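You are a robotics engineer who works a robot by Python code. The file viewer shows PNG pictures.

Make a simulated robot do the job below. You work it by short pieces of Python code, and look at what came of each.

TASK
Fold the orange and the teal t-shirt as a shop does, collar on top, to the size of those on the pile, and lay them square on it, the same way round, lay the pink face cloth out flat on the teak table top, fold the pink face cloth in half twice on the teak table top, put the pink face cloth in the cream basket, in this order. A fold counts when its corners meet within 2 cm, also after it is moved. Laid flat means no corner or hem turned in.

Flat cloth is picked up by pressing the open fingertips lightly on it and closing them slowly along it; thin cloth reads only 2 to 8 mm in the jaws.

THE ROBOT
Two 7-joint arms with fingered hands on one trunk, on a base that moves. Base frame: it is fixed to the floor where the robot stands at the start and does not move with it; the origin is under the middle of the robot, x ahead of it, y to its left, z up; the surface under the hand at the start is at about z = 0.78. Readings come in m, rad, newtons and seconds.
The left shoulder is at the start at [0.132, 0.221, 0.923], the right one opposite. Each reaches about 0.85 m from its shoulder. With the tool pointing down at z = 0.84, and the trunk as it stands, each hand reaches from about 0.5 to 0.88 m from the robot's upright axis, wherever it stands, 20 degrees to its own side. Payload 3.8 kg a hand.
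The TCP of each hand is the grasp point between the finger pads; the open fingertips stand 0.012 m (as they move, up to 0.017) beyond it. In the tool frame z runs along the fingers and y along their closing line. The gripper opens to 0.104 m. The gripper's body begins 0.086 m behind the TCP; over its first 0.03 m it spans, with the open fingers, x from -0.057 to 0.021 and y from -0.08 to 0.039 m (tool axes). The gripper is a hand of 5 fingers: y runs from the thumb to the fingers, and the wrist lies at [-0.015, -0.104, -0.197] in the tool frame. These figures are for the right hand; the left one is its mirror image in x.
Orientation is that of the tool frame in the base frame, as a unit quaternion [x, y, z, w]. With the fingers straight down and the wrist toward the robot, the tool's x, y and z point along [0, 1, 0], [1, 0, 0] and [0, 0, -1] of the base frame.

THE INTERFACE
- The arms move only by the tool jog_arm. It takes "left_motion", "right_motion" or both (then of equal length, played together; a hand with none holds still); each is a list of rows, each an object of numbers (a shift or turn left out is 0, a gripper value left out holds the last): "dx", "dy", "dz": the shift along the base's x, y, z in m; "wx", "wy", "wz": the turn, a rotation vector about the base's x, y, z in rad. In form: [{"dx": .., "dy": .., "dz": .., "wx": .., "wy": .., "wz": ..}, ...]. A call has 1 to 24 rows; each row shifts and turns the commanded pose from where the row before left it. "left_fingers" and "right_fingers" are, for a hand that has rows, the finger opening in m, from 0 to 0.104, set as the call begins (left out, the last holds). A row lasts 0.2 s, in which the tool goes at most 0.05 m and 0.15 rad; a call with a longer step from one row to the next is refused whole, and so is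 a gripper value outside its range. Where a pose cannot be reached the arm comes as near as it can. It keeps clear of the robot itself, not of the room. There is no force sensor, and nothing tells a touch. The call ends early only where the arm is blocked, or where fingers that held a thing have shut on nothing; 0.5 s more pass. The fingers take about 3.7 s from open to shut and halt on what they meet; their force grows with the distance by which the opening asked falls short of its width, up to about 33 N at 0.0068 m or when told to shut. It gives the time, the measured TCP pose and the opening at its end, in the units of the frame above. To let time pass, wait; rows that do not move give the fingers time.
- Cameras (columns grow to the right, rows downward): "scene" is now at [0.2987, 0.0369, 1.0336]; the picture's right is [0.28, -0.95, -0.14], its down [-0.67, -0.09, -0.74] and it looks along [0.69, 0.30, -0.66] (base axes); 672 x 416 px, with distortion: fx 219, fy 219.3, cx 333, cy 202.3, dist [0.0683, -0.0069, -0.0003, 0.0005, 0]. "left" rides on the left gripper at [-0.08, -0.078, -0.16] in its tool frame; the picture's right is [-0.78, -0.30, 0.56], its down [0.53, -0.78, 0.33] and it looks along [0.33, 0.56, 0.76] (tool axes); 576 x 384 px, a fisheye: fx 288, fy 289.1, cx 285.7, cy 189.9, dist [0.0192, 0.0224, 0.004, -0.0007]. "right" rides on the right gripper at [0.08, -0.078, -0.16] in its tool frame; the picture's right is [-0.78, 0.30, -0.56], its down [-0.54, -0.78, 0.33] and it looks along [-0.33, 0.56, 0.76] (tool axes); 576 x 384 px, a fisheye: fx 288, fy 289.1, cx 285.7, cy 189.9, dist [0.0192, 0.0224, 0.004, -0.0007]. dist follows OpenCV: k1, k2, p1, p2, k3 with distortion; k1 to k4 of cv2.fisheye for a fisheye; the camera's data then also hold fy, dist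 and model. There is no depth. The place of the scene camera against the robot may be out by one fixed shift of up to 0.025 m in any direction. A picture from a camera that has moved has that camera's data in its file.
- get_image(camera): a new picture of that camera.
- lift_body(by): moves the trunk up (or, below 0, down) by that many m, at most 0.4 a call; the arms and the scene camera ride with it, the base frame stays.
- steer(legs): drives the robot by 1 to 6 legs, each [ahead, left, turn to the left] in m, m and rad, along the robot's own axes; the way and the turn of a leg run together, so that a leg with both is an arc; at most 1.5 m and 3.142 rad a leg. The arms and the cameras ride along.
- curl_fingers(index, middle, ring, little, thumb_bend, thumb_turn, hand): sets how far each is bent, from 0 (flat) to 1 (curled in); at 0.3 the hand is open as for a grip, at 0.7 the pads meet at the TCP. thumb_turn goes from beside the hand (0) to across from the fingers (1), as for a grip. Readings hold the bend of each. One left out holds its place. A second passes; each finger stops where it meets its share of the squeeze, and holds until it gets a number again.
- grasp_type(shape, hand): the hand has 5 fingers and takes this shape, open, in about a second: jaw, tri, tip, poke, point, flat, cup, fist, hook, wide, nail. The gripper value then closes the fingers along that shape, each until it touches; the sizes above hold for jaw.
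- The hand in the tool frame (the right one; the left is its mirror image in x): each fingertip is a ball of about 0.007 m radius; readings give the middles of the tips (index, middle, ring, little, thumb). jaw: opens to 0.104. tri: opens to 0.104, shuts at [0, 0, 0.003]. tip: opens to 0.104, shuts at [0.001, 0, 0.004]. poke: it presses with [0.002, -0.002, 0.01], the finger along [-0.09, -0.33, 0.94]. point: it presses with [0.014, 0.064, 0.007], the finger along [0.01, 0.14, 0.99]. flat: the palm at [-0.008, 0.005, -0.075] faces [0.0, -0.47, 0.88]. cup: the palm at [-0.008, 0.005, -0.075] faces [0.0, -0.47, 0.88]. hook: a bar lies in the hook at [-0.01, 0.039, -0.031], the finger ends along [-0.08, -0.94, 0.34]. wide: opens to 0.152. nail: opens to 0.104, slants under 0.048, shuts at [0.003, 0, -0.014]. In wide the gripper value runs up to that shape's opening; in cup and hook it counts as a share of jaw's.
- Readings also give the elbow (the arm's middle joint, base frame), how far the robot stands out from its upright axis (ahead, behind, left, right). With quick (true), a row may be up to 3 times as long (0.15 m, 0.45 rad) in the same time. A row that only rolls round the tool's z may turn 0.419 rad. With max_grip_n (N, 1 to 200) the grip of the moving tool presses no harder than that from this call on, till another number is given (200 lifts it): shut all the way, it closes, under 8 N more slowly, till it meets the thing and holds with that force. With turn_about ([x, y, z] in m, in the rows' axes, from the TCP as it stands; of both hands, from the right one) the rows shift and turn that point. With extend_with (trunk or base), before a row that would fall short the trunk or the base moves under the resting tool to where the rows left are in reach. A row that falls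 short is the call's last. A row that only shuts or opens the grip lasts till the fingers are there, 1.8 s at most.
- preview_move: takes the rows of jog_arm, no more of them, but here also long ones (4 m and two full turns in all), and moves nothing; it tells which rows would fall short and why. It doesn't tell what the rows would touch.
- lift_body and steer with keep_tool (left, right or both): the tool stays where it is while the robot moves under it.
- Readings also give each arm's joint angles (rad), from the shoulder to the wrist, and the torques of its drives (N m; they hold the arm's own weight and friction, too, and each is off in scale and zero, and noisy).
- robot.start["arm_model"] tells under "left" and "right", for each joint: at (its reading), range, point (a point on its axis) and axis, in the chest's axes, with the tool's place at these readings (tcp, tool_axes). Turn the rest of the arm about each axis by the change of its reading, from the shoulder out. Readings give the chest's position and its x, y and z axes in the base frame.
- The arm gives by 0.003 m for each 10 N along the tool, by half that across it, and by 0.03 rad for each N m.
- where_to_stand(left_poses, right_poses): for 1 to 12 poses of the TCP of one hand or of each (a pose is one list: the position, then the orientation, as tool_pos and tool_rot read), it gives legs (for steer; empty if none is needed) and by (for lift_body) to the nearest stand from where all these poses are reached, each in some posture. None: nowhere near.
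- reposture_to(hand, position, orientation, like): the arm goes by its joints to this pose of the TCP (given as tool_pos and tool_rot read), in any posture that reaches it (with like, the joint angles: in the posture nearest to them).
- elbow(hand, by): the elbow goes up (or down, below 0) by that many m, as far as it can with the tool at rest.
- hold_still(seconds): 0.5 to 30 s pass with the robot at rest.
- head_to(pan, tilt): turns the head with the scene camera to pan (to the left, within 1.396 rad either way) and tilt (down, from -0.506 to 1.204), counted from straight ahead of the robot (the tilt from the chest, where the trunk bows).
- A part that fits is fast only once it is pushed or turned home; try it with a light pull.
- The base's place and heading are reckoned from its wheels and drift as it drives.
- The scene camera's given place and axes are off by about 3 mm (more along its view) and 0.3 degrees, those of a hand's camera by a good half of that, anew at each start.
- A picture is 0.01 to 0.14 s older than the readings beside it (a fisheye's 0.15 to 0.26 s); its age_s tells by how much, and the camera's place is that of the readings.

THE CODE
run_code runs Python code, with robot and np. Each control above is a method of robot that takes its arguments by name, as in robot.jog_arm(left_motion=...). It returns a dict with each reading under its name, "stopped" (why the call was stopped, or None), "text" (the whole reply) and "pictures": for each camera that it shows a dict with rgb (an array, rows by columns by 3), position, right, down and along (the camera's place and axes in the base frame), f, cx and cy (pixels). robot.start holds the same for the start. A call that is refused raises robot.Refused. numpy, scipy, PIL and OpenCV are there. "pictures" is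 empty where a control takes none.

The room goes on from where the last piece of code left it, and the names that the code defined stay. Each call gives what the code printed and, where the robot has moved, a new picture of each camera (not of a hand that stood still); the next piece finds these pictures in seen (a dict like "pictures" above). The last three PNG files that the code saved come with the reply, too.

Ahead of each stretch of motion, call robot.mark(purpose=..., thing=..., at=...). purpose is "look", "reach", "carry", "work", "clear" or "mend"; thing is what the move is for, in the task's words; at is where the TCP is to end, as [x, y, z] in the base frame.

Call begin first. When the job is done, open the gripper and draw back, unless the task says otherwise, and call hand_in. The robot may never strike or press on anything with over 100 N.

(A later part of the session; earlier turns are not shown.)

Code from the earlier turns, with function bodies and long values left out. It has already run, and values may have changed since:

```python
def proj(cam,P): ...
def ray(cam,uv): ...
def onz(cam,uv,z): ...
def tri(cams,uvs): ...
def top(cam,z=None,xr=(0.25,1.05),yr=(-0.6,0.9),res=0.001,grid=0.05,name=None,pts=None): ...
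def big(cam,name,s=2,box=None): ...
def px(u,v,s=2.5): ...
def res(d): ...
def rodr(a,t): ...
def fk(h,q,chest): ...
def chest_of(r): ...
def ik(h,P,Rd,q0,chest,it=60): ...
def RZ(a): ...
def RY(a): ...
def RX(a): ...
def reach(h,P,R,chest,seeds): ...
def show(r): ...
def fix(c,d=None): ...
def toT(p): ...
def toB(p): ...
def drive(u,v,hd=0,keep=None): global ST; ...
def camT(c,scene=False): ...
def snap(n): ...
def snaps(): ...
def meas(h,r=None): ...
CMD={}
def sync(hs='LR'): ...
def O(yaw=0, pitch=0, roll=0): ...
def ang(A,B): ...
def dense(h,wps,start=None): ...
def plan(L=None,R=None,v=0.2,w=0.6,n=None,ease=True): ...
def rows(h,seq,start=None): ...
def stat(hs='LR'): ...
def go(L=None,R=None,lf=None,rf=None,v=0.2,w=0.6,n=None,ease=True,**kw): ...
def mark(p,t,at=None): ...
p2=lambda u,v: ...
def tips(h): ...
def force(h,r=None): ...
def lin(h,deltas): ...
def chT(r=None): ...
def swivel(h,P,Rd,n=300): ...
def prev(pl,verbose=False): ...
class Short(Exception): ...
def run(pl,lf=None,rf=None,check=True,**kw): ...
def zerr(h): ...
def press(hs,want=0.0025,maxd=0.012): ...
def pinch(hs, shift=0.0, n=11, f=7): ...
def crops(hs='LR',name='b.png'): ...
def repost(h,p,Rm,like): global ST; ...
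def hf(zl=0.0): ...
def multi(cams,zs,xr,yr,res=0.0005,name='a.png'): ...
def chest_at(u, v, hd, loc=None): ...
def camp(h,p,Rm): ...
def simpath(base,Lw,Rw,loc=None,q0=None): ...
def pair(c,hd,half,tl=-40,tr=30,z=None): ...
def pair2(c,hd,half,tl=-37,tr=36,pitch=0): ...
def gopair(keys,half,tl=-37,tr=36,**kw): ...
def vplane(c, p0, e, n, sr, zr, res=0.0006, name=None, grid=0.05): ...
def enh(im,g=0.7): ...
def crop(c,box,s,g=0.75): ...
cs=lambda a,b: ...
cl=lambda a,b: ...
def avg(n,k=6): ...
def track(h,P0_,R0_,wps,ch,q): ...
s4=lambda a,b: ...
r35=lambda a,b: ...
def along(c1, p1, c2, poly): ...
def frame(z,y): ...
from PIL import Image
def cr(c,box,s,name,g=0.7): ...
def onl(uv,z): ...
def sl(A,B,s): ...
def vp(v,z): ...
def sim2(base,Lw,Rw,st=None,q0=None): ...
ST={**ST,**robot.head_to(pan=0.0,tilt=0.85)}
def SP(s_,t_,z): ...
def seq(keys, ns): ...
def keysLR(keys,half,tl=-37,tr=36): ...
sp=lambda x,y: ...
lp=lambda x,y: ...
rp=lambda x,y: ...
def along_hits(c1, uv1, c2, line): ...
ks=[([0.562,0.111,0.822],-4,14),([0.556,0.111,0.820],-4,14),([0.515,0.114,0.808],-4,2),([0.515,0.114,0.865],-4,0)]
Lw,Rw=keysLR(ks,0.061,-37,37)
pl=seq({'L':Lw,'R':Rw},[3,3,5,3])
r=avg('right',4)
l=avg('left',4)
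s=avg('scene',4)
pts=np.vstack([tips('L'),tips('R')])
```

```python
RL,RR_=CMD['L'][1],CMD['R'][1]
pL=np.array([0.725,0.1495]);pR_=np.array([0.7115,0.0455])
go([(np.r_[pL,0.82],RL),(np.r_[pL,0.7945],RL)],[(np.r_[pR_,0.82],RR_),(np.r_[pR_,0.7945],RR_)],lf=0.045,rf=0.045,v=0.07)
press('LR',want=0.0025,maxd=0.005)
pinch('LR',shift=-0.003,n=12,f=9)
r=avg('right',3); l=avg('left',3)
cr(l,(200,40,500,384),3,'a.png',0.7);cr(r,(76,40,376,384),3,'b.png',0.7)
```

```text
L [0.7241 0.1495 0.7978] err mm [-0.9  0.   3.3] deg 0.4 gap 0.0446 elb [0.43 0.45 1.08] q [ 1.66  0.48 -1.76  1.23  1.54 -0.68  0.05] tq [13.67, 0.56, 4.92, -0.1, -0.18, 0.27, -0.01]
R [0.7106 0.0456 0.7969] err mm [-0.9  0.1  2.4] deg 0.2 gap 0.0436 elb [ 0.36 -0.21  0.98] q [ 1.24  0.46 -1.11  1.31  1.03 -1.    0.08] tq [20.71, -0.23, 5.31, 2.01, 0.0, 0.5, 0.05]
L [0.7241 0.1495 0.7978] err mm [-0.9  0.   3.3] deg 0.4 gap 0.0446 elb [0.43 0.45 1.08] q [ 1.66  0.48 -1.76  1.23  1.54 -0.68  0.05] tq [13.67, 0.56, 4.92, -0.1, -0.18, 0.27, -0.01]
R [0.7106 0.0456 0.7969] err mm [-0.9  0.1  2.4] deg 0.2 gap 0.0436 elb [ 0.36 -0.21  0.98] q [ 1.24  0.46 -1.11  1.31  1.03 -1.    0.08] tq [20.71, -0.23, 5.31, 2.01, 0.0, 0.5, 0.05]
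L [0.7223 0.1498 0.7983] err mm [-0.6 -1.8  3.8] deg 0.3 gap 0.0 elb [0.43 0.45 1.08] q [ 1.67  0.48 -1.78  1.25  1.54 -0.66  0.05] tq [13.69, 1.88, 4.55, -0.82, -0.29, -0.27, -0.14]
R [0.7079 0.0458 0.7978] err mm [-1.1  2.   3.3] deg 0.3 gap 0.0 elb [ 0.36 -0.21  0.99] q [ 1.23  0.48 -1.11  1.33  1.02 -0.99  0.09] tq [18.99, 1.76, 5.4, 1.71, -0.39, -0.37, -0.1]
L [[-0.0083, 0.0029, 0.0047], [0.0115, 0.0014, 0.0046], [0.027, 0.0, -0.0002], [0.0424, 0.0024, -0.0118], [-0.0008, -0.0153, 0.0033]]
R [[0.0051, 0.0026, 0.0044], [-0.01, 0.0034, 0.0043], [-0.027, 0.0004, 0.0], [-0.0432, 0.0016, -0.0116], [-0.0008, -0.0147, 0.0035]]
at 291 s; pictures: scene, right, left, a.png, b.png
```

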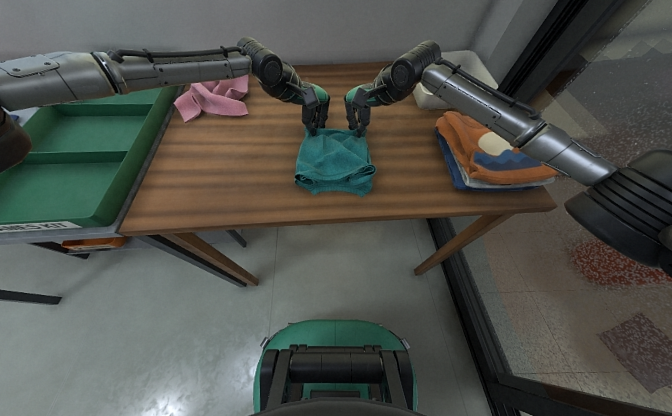

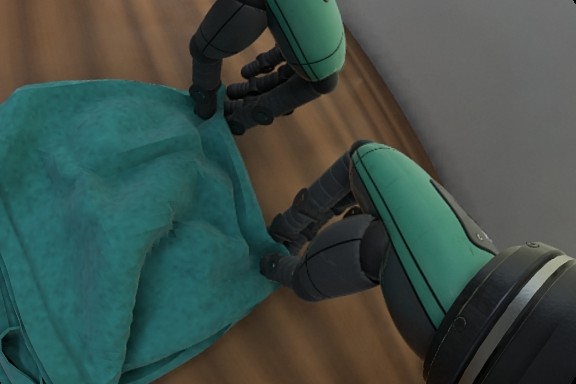

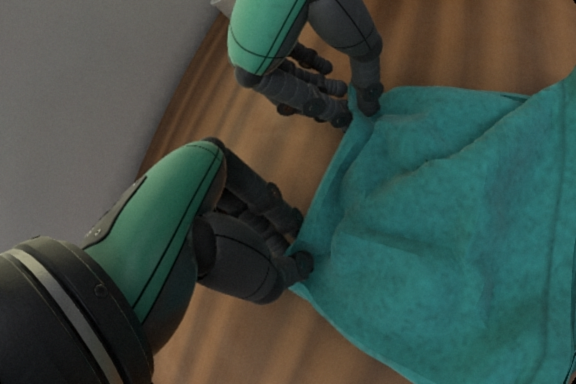

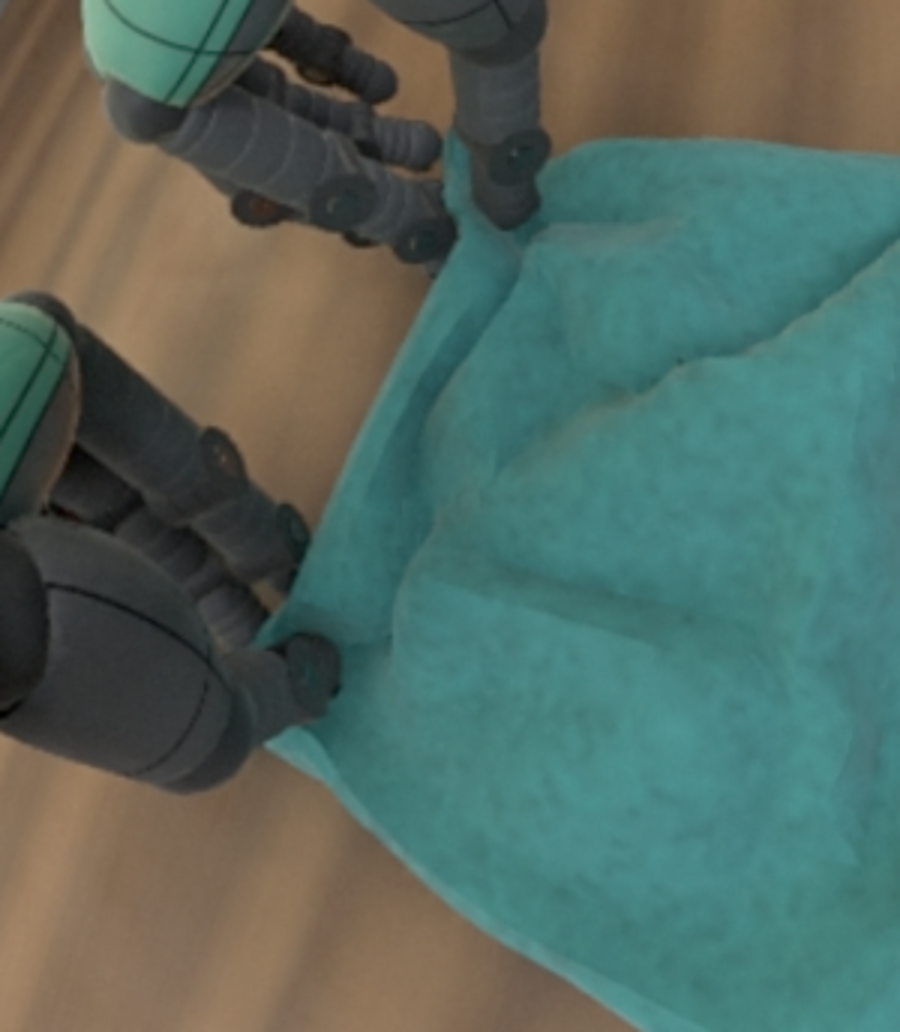

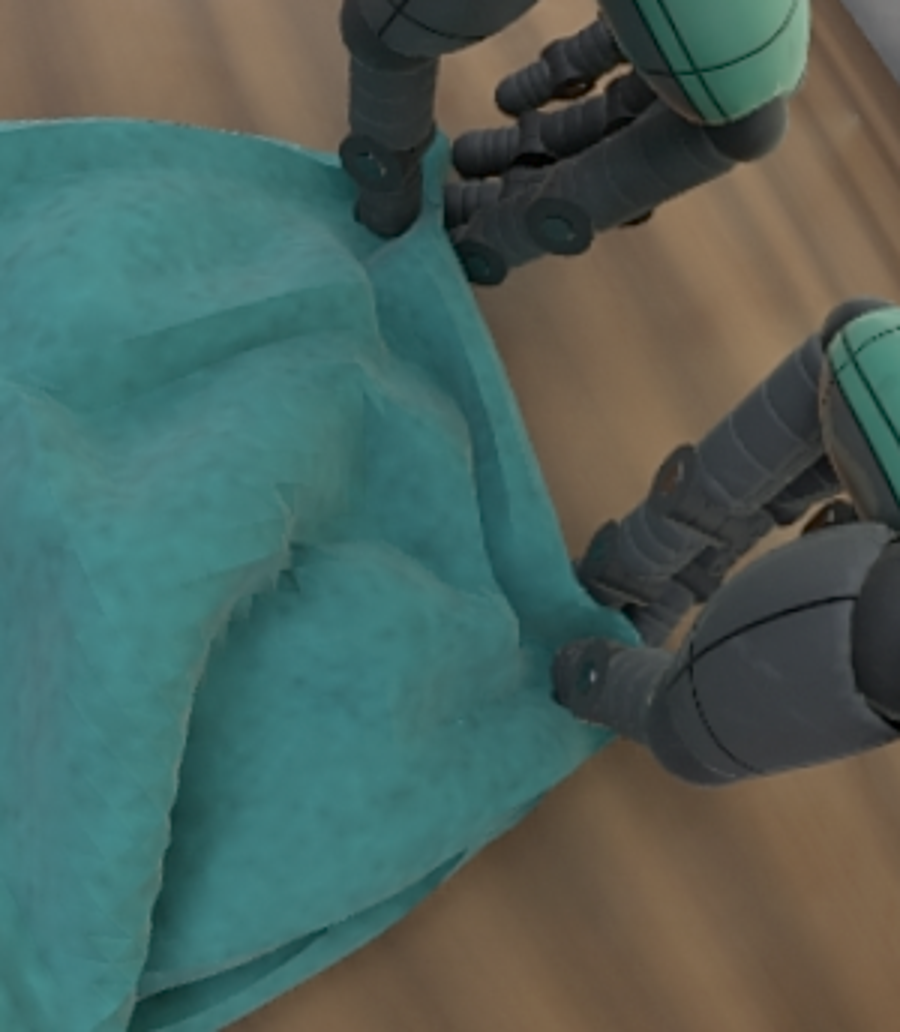

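```python
cL,cR=CMD['L'][0].copy(),CMD['R'][0].copy()
c0=(cL+cR)/2;half=np.linalg.norm(cL-cR)/2;hd0=np.degrees(np.arctan2(-(cL-cR)[0],(cL-cR)[1]));print(c0,half,hd0)
mark('carry','teal t-shirt',[0.62,0.16,1.09])
gopair([([0.705,0.0985,0.84],-7,0),([0.65,0.103,0.95],-6,3),([0.62,0.105,1.085],-5,6)],0.057,tl=-40,tr=36,v=0.14)
r=avg('right',3); l=avg('left',3);s=avg('scene',3)
cr(s,(250,0,420,220),5,'a.png',0.7)
ks=[([0.75,-0.264,1.07],0,8),([0.70,-0.264,0.99],0,10),([0.60,-0.264,0.91],0,14),([0.515,-0.264,0.865],0,18),([0.46,-0.264,0.87],0,18)]
Lw,Rw=keysLR(ks,0.057,-42,34)
for B in [(0.13,0.10,-24),(0.17,0.13,-27),(0.12,0.03,-18)]:
    print(B);sim2(B,Lw,Rw)
```

```text
[0.71596446 0.09774022 0.7945    ] 0.054364081559768934 -7.346560849729211
L [0.6237 0.1598 1.0842] err mm [-1.3 -2.  -0.8] deg 0.1 gap 0.0 elb [0.37 0.52 1.21] q [ 2.19  0.75 -1.62  1.77  1.63 -1.08  0.35] tq [13.25, 0.76, 6.76, -3.31, -0.89, -0.24, -0.24]
R [0.6134 0.05   1.0844] err mm [-1.6  1.8 -0.6] deg 0.2 gap 0.0 elb [ 0.36 -0.25  1.09] q [ 1.62  0.61 -0.92  1.82  1.18 -1.53  0.44] tq [20.6, 1.77, 7.31, -0.1, -0.95, -0.05, -0.16]
(0.13, 0.1, -24)
L 0 e0.000 m0.56(j2) elb [0.53 0.18 1.21] wr [ 0.66 -0.13  1.26] q [ 2.13  0.16 -1.74  1.02  1.45 -1.09  0.61]
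L 1 e0.000 m0.64(j2) elb [0.55 0.2  1.2 ] wr [ 0.6  -0.13  1.17] q [ 2.1   0.24 -1.85  1.37  1.25 -1.02  0.96]
L 2 e0.000 m0.58(j2) elb [0.54 0.18 1.19] wr [ 0.49 -0.13  1.08] q [ 2.08  0.18 -1.95  1.71  0.94 -1.12  1.43]
L 3 e0.000 m0.42(j2) elb [0.53 0.14 1.18] wr [ 0.39 -0.13  1.03] q [ 2.03  0.02 -2.    1.85  0.8  -1.32  1.7 ]
L 4 e0.000 m0.33(j2) elb [0.51 0.11 1.18] wr [ 0.33 -0.13  1.04] q [ 2.03 -0.08 -1.94  1.9   0.84 -1.44  1.78]
R 0 e0.003 m0.18(j4) elb [ 0.35 -0.25  1.18] wr [ 0.64 -0.39  1.25] q [ 1.92  0.11 -0.86  0.22  1.45 -1.35 -0.96]
R 1 e0.000 m0.74(j6) elb [ 0.28 -0.35  1.06] wr [ 0.59 -0.39  1.17] q [ 1.49  0.52 -0.84  1.08  1.45 -1.27 -0.66]
R 2 e0.000 m0.85(j4) elb [ 0.16 -0.4   1.  ] wr [ 0.48 -0.39  1.08] q [ 1.08  0.92 -0.75  1.66  1.5  -1.04 -0.58]
R 3 e0.000 m0.55(j4) elb [ 0.05 -0.41  1.03] wr [ 0.38 -0.39  1.03] q [ 0.73  1.27 -0.65  1.96  1.66 -0.72 -0.68]
R 4 e0.000 m0.39(j4) elb [ 0.   -0.41  1.1 ] wr [ 0.32 -0.39  1.03] q [ 0.58  1.57 -0.62  2.12  1.92 -0.53 -0.82]
(0.17, 0.13, -27)
L 0 e0.000 m0.58(j2) elb [0.58 0.19 1.22] wr [ 0.66 -0.13  1.26] q [ 2.16  0.18 -1.75  1.13  1.41 -1.13  0.75]
L 1 e0.000 m0.62(j2) elb [0.59 0.2  1.21] wr [ 0.6  -0.13  1.17] q [ 2.13  0.22 -1.86  1.44  1.22 -1.08  1.08]
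L 2 e0.000 m0.51(j2) elb [0.58 0.17 1.19] wr [ 0.49 -0.13  1.08] q [ 2.09  0.11 -1.95  1.71  0.97 -1.19  1.52]
L 3 e0.000 m0.31(j2) elb [0.55 0.12 1.18] wr [ 0.39 -0.13  1.03] q [ 2.04 -0.09 -1.99  1.8   0.86 -1.38  1.77]
L 4 e0.000 m0.21(j2) elb [0.53 0.1  1.18] wr [ 0.33 -0.13  1.04] q [ 2.04 -0.19 -1.93  1.82  0.91 -1.49  1.83]
R 0 e0.000 m0.45(j4) elb [ 0.36 -0.27  1.15] wr [ 0.65 -0.39  1.25] q [ 1.83  0.23 -0.85  0.48  1.47 -1.41 -0.88]
R 1 e0.000 m0.71(j6) elb [ 0.29 -0.34  1.05] wr [ 0.59 -0.39  1.17] q [ 1.47  0.57 -0.82  1.14  1.49 -1.3  -0.69]
R 2 e0.000 m0.84(j4) elb [ 0.16 -0.37  1.01] wr [ 0.48 -0.39  1.08] q [ 1.05  0.96 -0.71  1.67  1.58 -1.06 -0.67]
R 3 e0.000 m0.56(j4) elb [ 0.05 -0.37  1.04] wr [ 0.38 -0.39  1.03] q [ 0.65  1.32 -0.59  1.95  1.81 -0.74 -0.84]
R 4 e0.000 m0.43(j4) elb [ 0.01 -0.37  1.12] wr [ 0.32 -0.39  1.03] q [ 0.5   1.65 -0.58  2.09  2.2  -0.53 -1.11]
(0.12, 0.03, -18)
L 0 e0.000 m0.63(j2) elb [0.52 0.17 1.21] wr [ 0.66 -0.13  1.26] q [ 2.13  0.23 -1.72  1.15  1.47 -1.06  0.56]
L 1 e0.000 m0.72(j2) elb [0.53 0.19 1.2 ] wr [ 0.6  -0.13  1.17] q [ 2.11  0.32 -1.83  1.49  1.24 -0.98  0.9 ]
L 2 e0.000 m0.63(j3) elb [0.53 0.18 1.19] wr [ 0.49 -0.13  1.08] q [ 2.07  0.29 -1.93  1.86  0.89 -1.1   1.39]
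L 3 e0.000 m0.49(j4) elb [0.52 0.14 1.17] wr [ 0.39 -0.13  1.03] q [ 2.01  0.14 -1.98  2.02  0.7  -1.32  1.67]
L 4 e0.000 m0.42(j4) elb [0.52 0.11 1.17] wr [ 0.33 -0.13  1.04] q [ 2.01  0.04 -1.93  2.1   0.74 -1.46  1.76]
R 0 e0.000 m0.65(j6) elb [ 0.35 -0.38  1.12] wr [ 0.65 -0.39  1.25] q [ 1.71  0.39 -0.87  0.88  1.39 -1.36 -0.54]
R 1 e0.000 m0.78(j6) elb [ 0.29 -0.43  1.05] wr [ 0.59 -0.39  1.17] q [ 1.42  0.65 -0.85  1.37  1.38 -1.23 -0.41]
R 2 e0.000 m0.63(j4) elb [ 0.16 -0.48  1.02] wr [ 0.48 -0.39  1.08] q [ 1.04  1.04 -0.78  1.88  1.39 -0.95 -0.31]
R 3 e0.000 m0.33(j4) elb [ 0.07 -0.49  1.07] wr [ 0.38 -0.39  1.03] q [ 0.73  1.43 -0.76  2.18  1.42 -0.55 -0.3 ]
R 4 e0.000 m0.17(j4) elb [ 0.03 -0.48  1.14] wr [ 0.32 -0.39  1.03] q [ 0.68  1.72 -0.81  2.35  1.56 -0.34 -0.36]
at 294 s; pictures: scene, right, left, a.png
```

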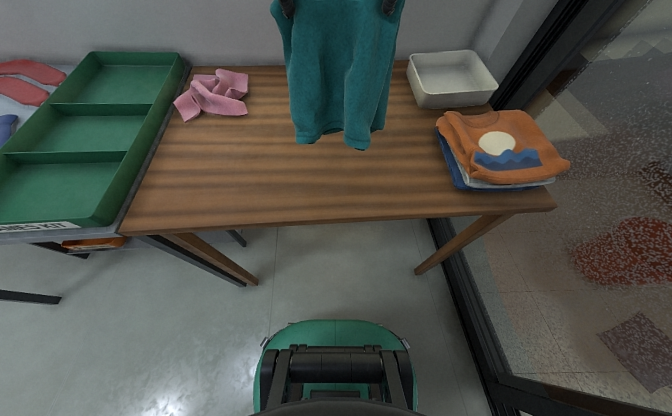

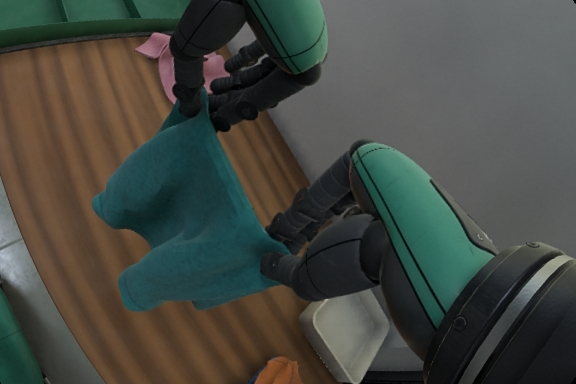

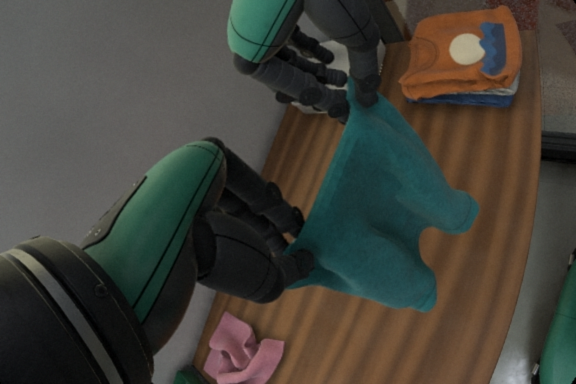

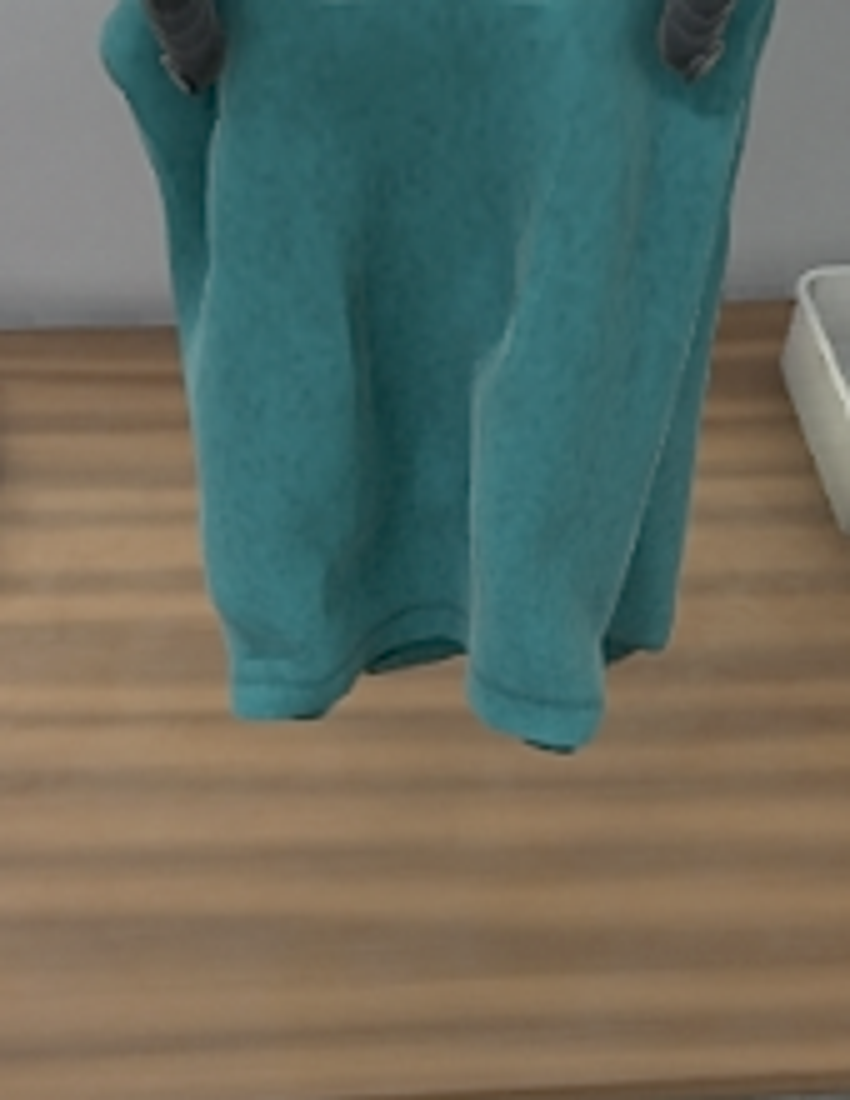

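```python
r=avg('right',5); l=avg('left',5);s=avg('scene',5)
cr(l,(270,50,520,340),4,'a.png',0.7);cr(r,(60,70,310,340),4,'b.png',0.7)
cr(s,(270,60,410,170),8,'c.png',0.7)
```

```text
at 295 s; pictures: a.png, b.png, c.png
```

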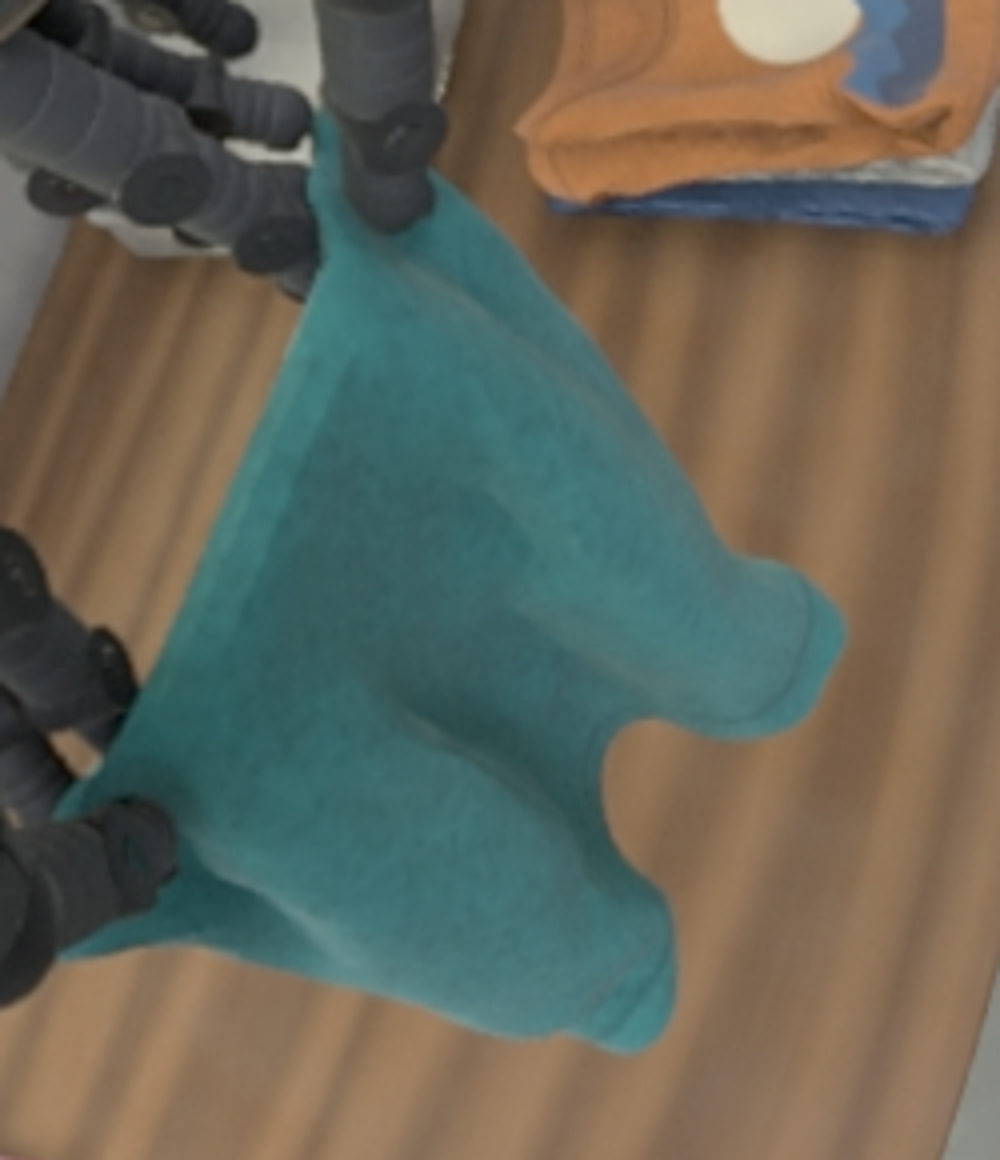

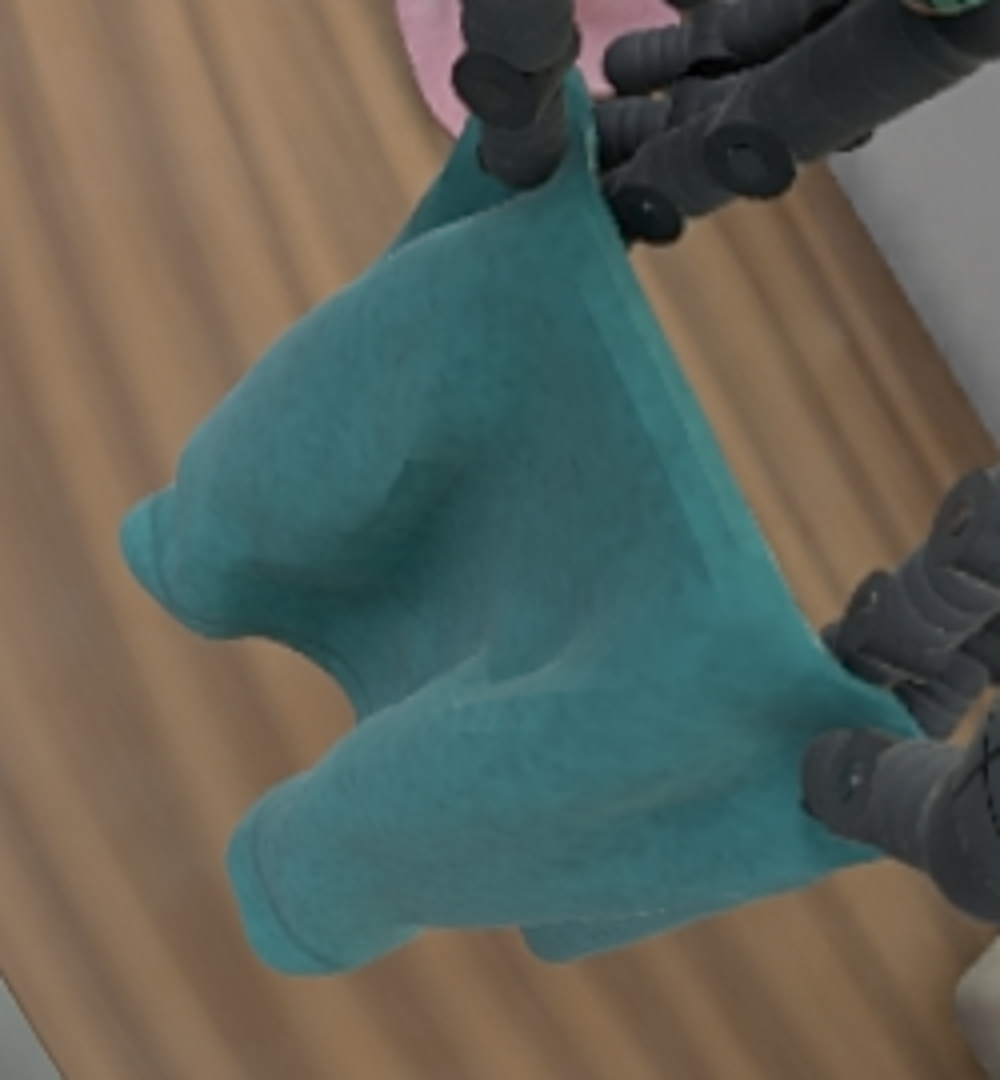

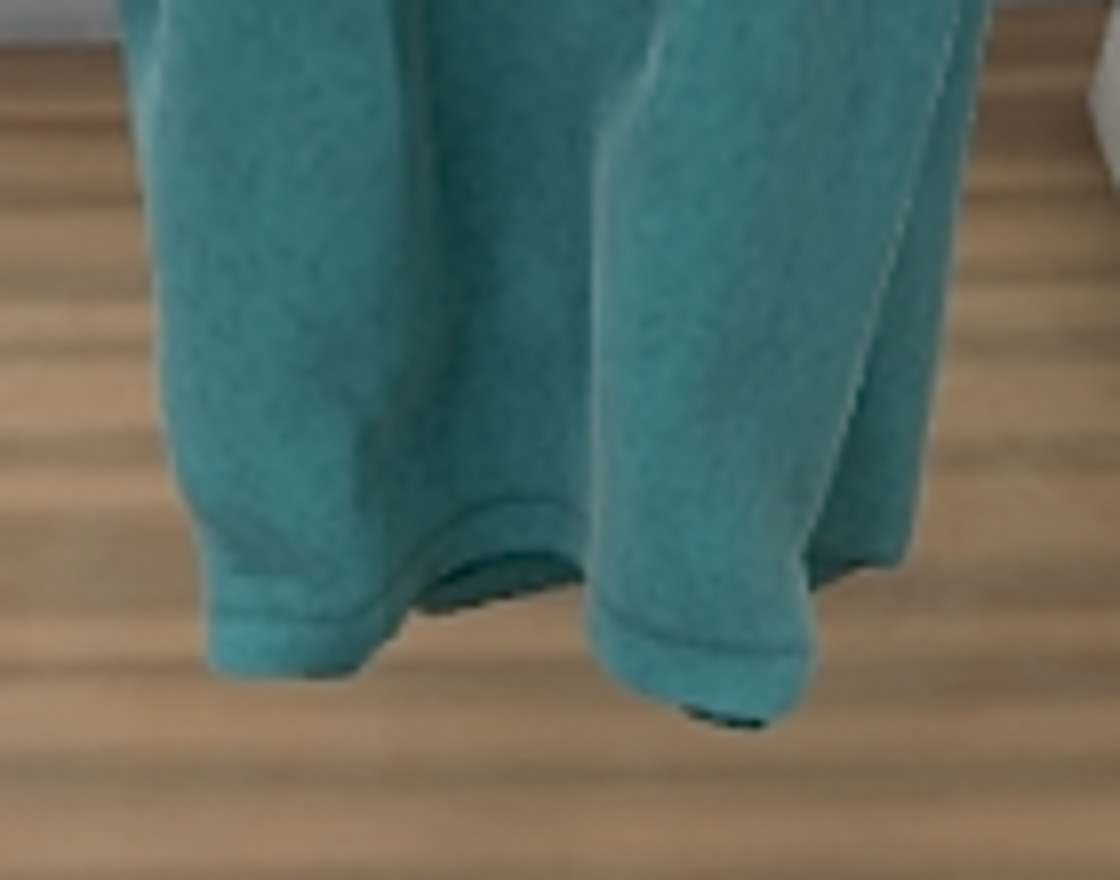

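```python
sp=lambda x,y:(270+x/8,60+y/8); lp=lambda x,y:(270+x/4,50+y/4); rp=lambda x,y:(60+x/4,70+y/4)
c=(meas('L')[0]+meas('R')[0])/2;print(c)
for nm,cs,uv in [('hemL',[s,l,r],[sp(215,668),lp(635,1050),rp(125,530)]),('hemR',[s,l,r],[sp(800,705),lp(845,625),rp(285,970)]),('furrow',[s,l],[sp(530,552),lp(605,760)]),('shoulderR',[s,r],[sp(903,562),rp(550,962)])]:
    P,e=tri(cs,uv);print(nm,(P-c).round(3),e)
Image.fromarray(np.hstack([top(cc,z=0.83,xr=(0.44,0.82),yr=(-0.42,-0.1),res=0.0006,grid=0.02) for cc in (s,l)])).save('/tmp/a.png')
```

```text
[0.61855848 0.10491298 1.0843    ]
hemL [-0.061  0.076 -0.175] [0.0047, 0.0017, 0.0063]
hemR [-0.084 -0.05  -0.171] [0.002, 0.0047, 0.0029]
furrow [-0.027  0.005 -0.173] [0.0005, 0.0005]
shoulderR [-0.01  -0.096 -0.197] [0.0026, 0.0026]
at 295 s; pictures: a.png
```

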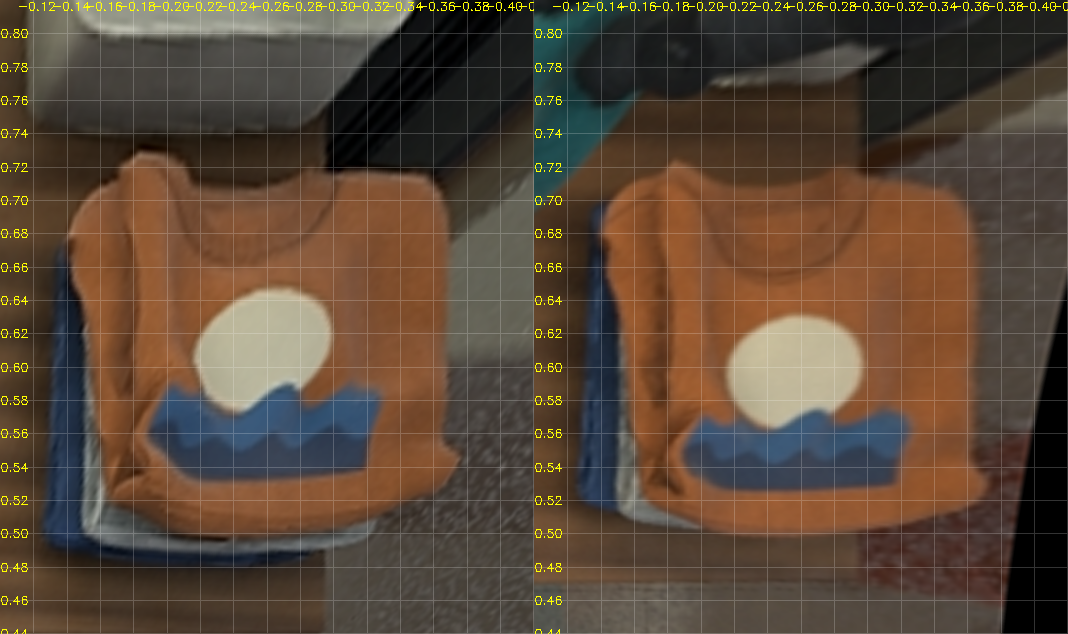

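```python
B=(0.18,0.12,-27)
ks=[([0.78,-0.262,1.065],0,12),([0.78,-0.262,1.015],0,12),([0.70,-0.262,1.03],0,12),([0.60,-0.262,0.95],0,14),([0.515,-0.262,0.865],0,18),([0.46,-0.262,0.87],0,18)]
Lw,Rw=keysLR(ks,0.0555,-42,34)
sim2(B,Lw,Rw)
mark('carry','teal t-shirt',[0.78,-0.21,1.06])
drive(*B);sync();stat()
ST={**ST,**robot.head_to(pan=-0.28,tilt=0.7)}
r=avg('right',3); l=avg('left',3);s=avg('scene',3)
Image.fromarray(np.vstack([np.hstack([top(cc,z=z,xr=(0.44,0.86),yr=(-0.42,-0.1),res=0.0007,grid=0.05) for cc in (s,l,r)]) for z in (0.78,0.835)])).save('/tmp/a.png')
```

```text
L 0 e0.000 m0.62(j2) elb [0.59 0.19 1.22] wr [ 0.67 -0.13  1.24] q [ 2.15  0.22 -1.77  1.18  1.33 -1.09  0.77]
L 1 e0.000 m0.64(j2) elb [0.6 0.2 1.2] wr [ 0.67 -0.13  1.19] q [ 2.1   0.24 -1.82  1.25  1.26 -1.03  0.86]
L 2 e0.000 m0.65(j2) elb [0.59 0.2  1.22] wr [ 0.59 -0.13  1.21] q [ 2.19  0.25 -1.81  1.5   1.23 -1.15  1.07]
L 3 e0.000 m0.55(j2) elb [0.59 0.18 1.21] wr [ 0.49 -0.13  1.12] q [ 2.15  0.15 -1.88  1.77  1.04 -1.25  1.48]
L 4 e0.000 m0.32(j2) elb [0.56 0.11 1.18] wr [ 0.39 -0.13  1.03] q [ 2.05 -0.08 -1.98  1.85  0.86 -1.41  1.8 ]
L 5 e0.000 m0.21(j2) elb [0.54 0.09 1.18] wr [ 0.33 -0.13  1.04] q [ 2.05 -0.19 -1.93  1.87  0.91 -1.52  1.86]
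R 0 e0.000 m0.51(j4) elb [ 0.37 -0.28  1.14] wr [ 0.66 -0.39  1.24] q [ 1.79  0.23 -0.84  0.54  1.47 -1.32 -0.88]
R 1 e0.000 m0.64(j4) elb [ 0.36 -0.29  1.1 ] wr [ 0.66 -0.39  1.19] q [ 1.66  0.29 -0.85  0.68  1.46 -1.26 -0.86]
R 2 e0.000 m0.69(j6) elb [ 0.29 -0.35  1.06] wr [ 0.58 -0.39  1.21] q [ 1.5   0.6  -0.8   1.25  1.5  -1.32 -0.61]
R 3 e0.000 m0.76(j4) elb [ 0.16 -0.39  1.02] wr [ 0.48 -0.39  1.12] q [ 1.1   0.99 -0.69  1.75  1.59 -1.12 -0.58]
R 4 e0.000 m0.50(j4) elb [ 0.05 -0.38  1.05] wr [ 0.38 -0.39  1.03] q [ 0.63  1.38 -0.6   2.02  1.81 -0.68 -0.82]
R 5 e0.000 m0.36(j4) elb [ 0.01 -0.37  1.14] wr [ 0.32 -0.39  1.03] q [ 0.54  1.71 -0.66  2.15  2.24 -0.47 -1.13]
base [0.177 0.121 0.   ] -27.59 None
L [ 0.6887 -0.0892  1.0859] err mm [0. 0. 0.] deg 0.0 gap 0.0 elb [0.61 0.34 1.21] q [ 2.19  0.75 -1.62  1.77  1.63 -1.08  0.35] tq [12.51, 1.33, 6.56, -3.09, -0.94, -0.05, -0.17]
R [ 0.635  -0.1852  1.0855] err mm [0. 0. 0.] deg 0.0 gap 0.0 elb [ 0.29 -0.36  1.09] q [ 1.62  0.61 -0.92  1.82  1.18 -1.53  0.43] tq [20.22, 1.7, 7.07, -0.18, -1.12, -0.07, -0.09]
at 299 s; pictures: scene, right, left, a.png
```

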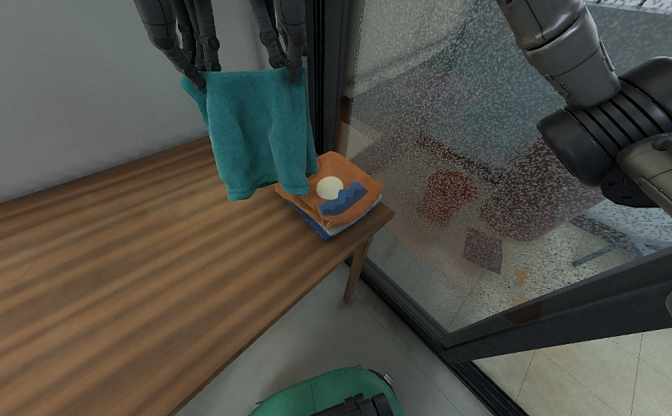

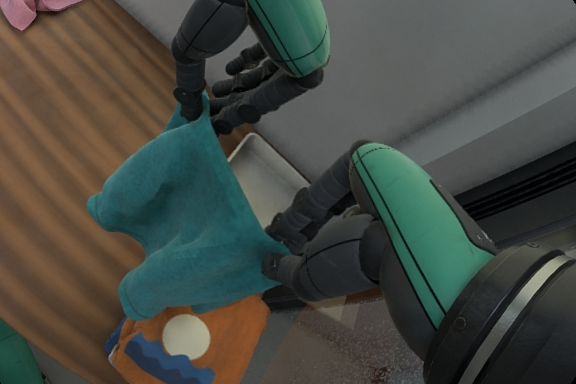

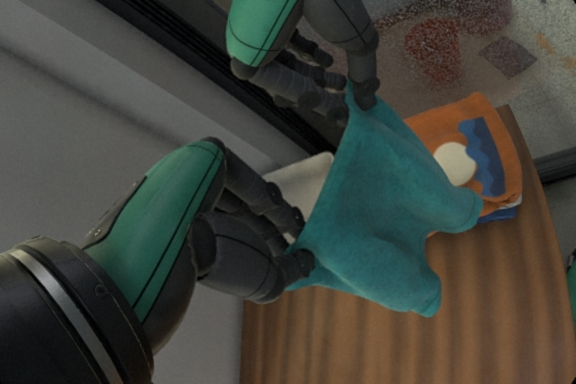

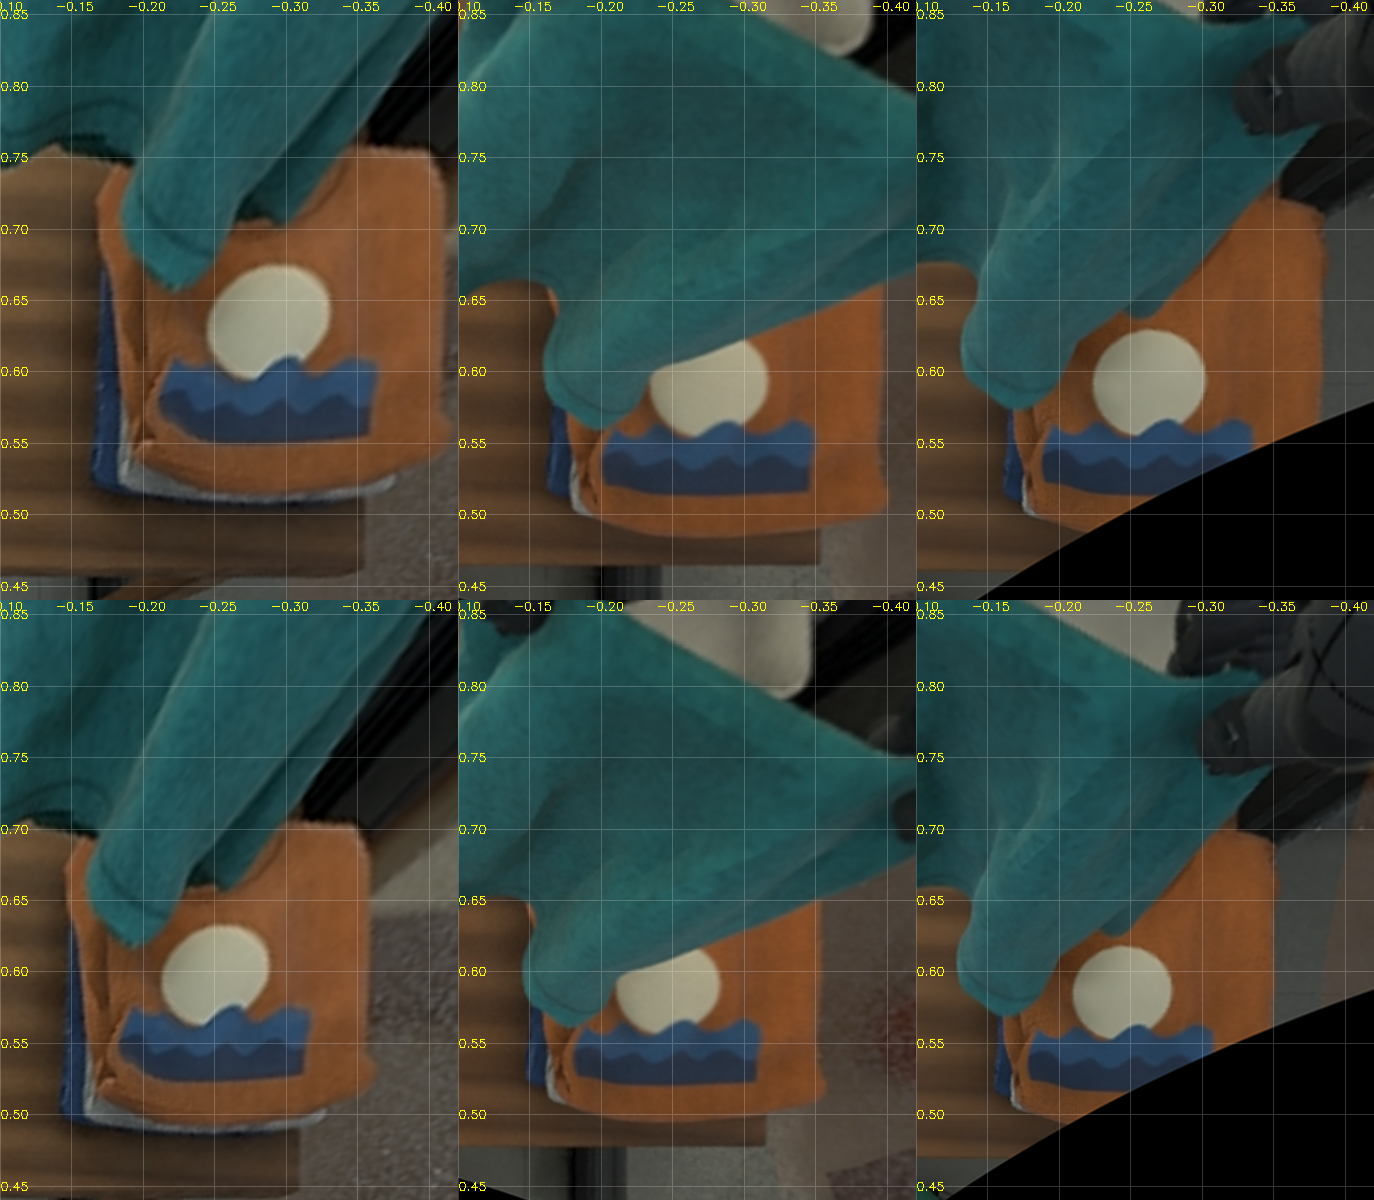

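```python
gopair([([0.735,-0.20,1.08],-13,9),([0.782,-0.258,1.062],0,12)],0.0555,tl=-42,tr=34,v=0.12,w=0.45)
r=avg('right',3); l=avg('left',3);s=avg('scene',4)
cr(l,(270,30,576,350),3,'a.png',0.7);cr(r,(0,60,310,384),3,'b.png',0.7)
cr(s,(220,50,420,250),5,'c.png',0.7)
```

```text
L [ 0.783  -0.2051  1.0607] err mm [ 1.  -2.6 -1.3] deg 0.3 gap 0.0 elb [0.6  0.19 1.21] q [ 2.14  0.24 -1.76  1.19  1.32 -1.1   0.76] tq [16.61, 2.94, 5.7, -2.67, -0.8, -0.1, -0.09]
R [ 0.7837 -0.3129  1.06  ] err mm [ 1.7  0.6 -2. ] deg 0.4 gap 0.0 elb [ 0.37 -0.27  1.14] q [ 1.78  0.19 -0.8   0.5   1.44 -1.32 -0.89] tq [26.94, 1.94, 3.11, 2.78, -0.15, 1.48, -0.05]
at 301 s; pictures: scene, right, left, a.png, b.png, c.png
```

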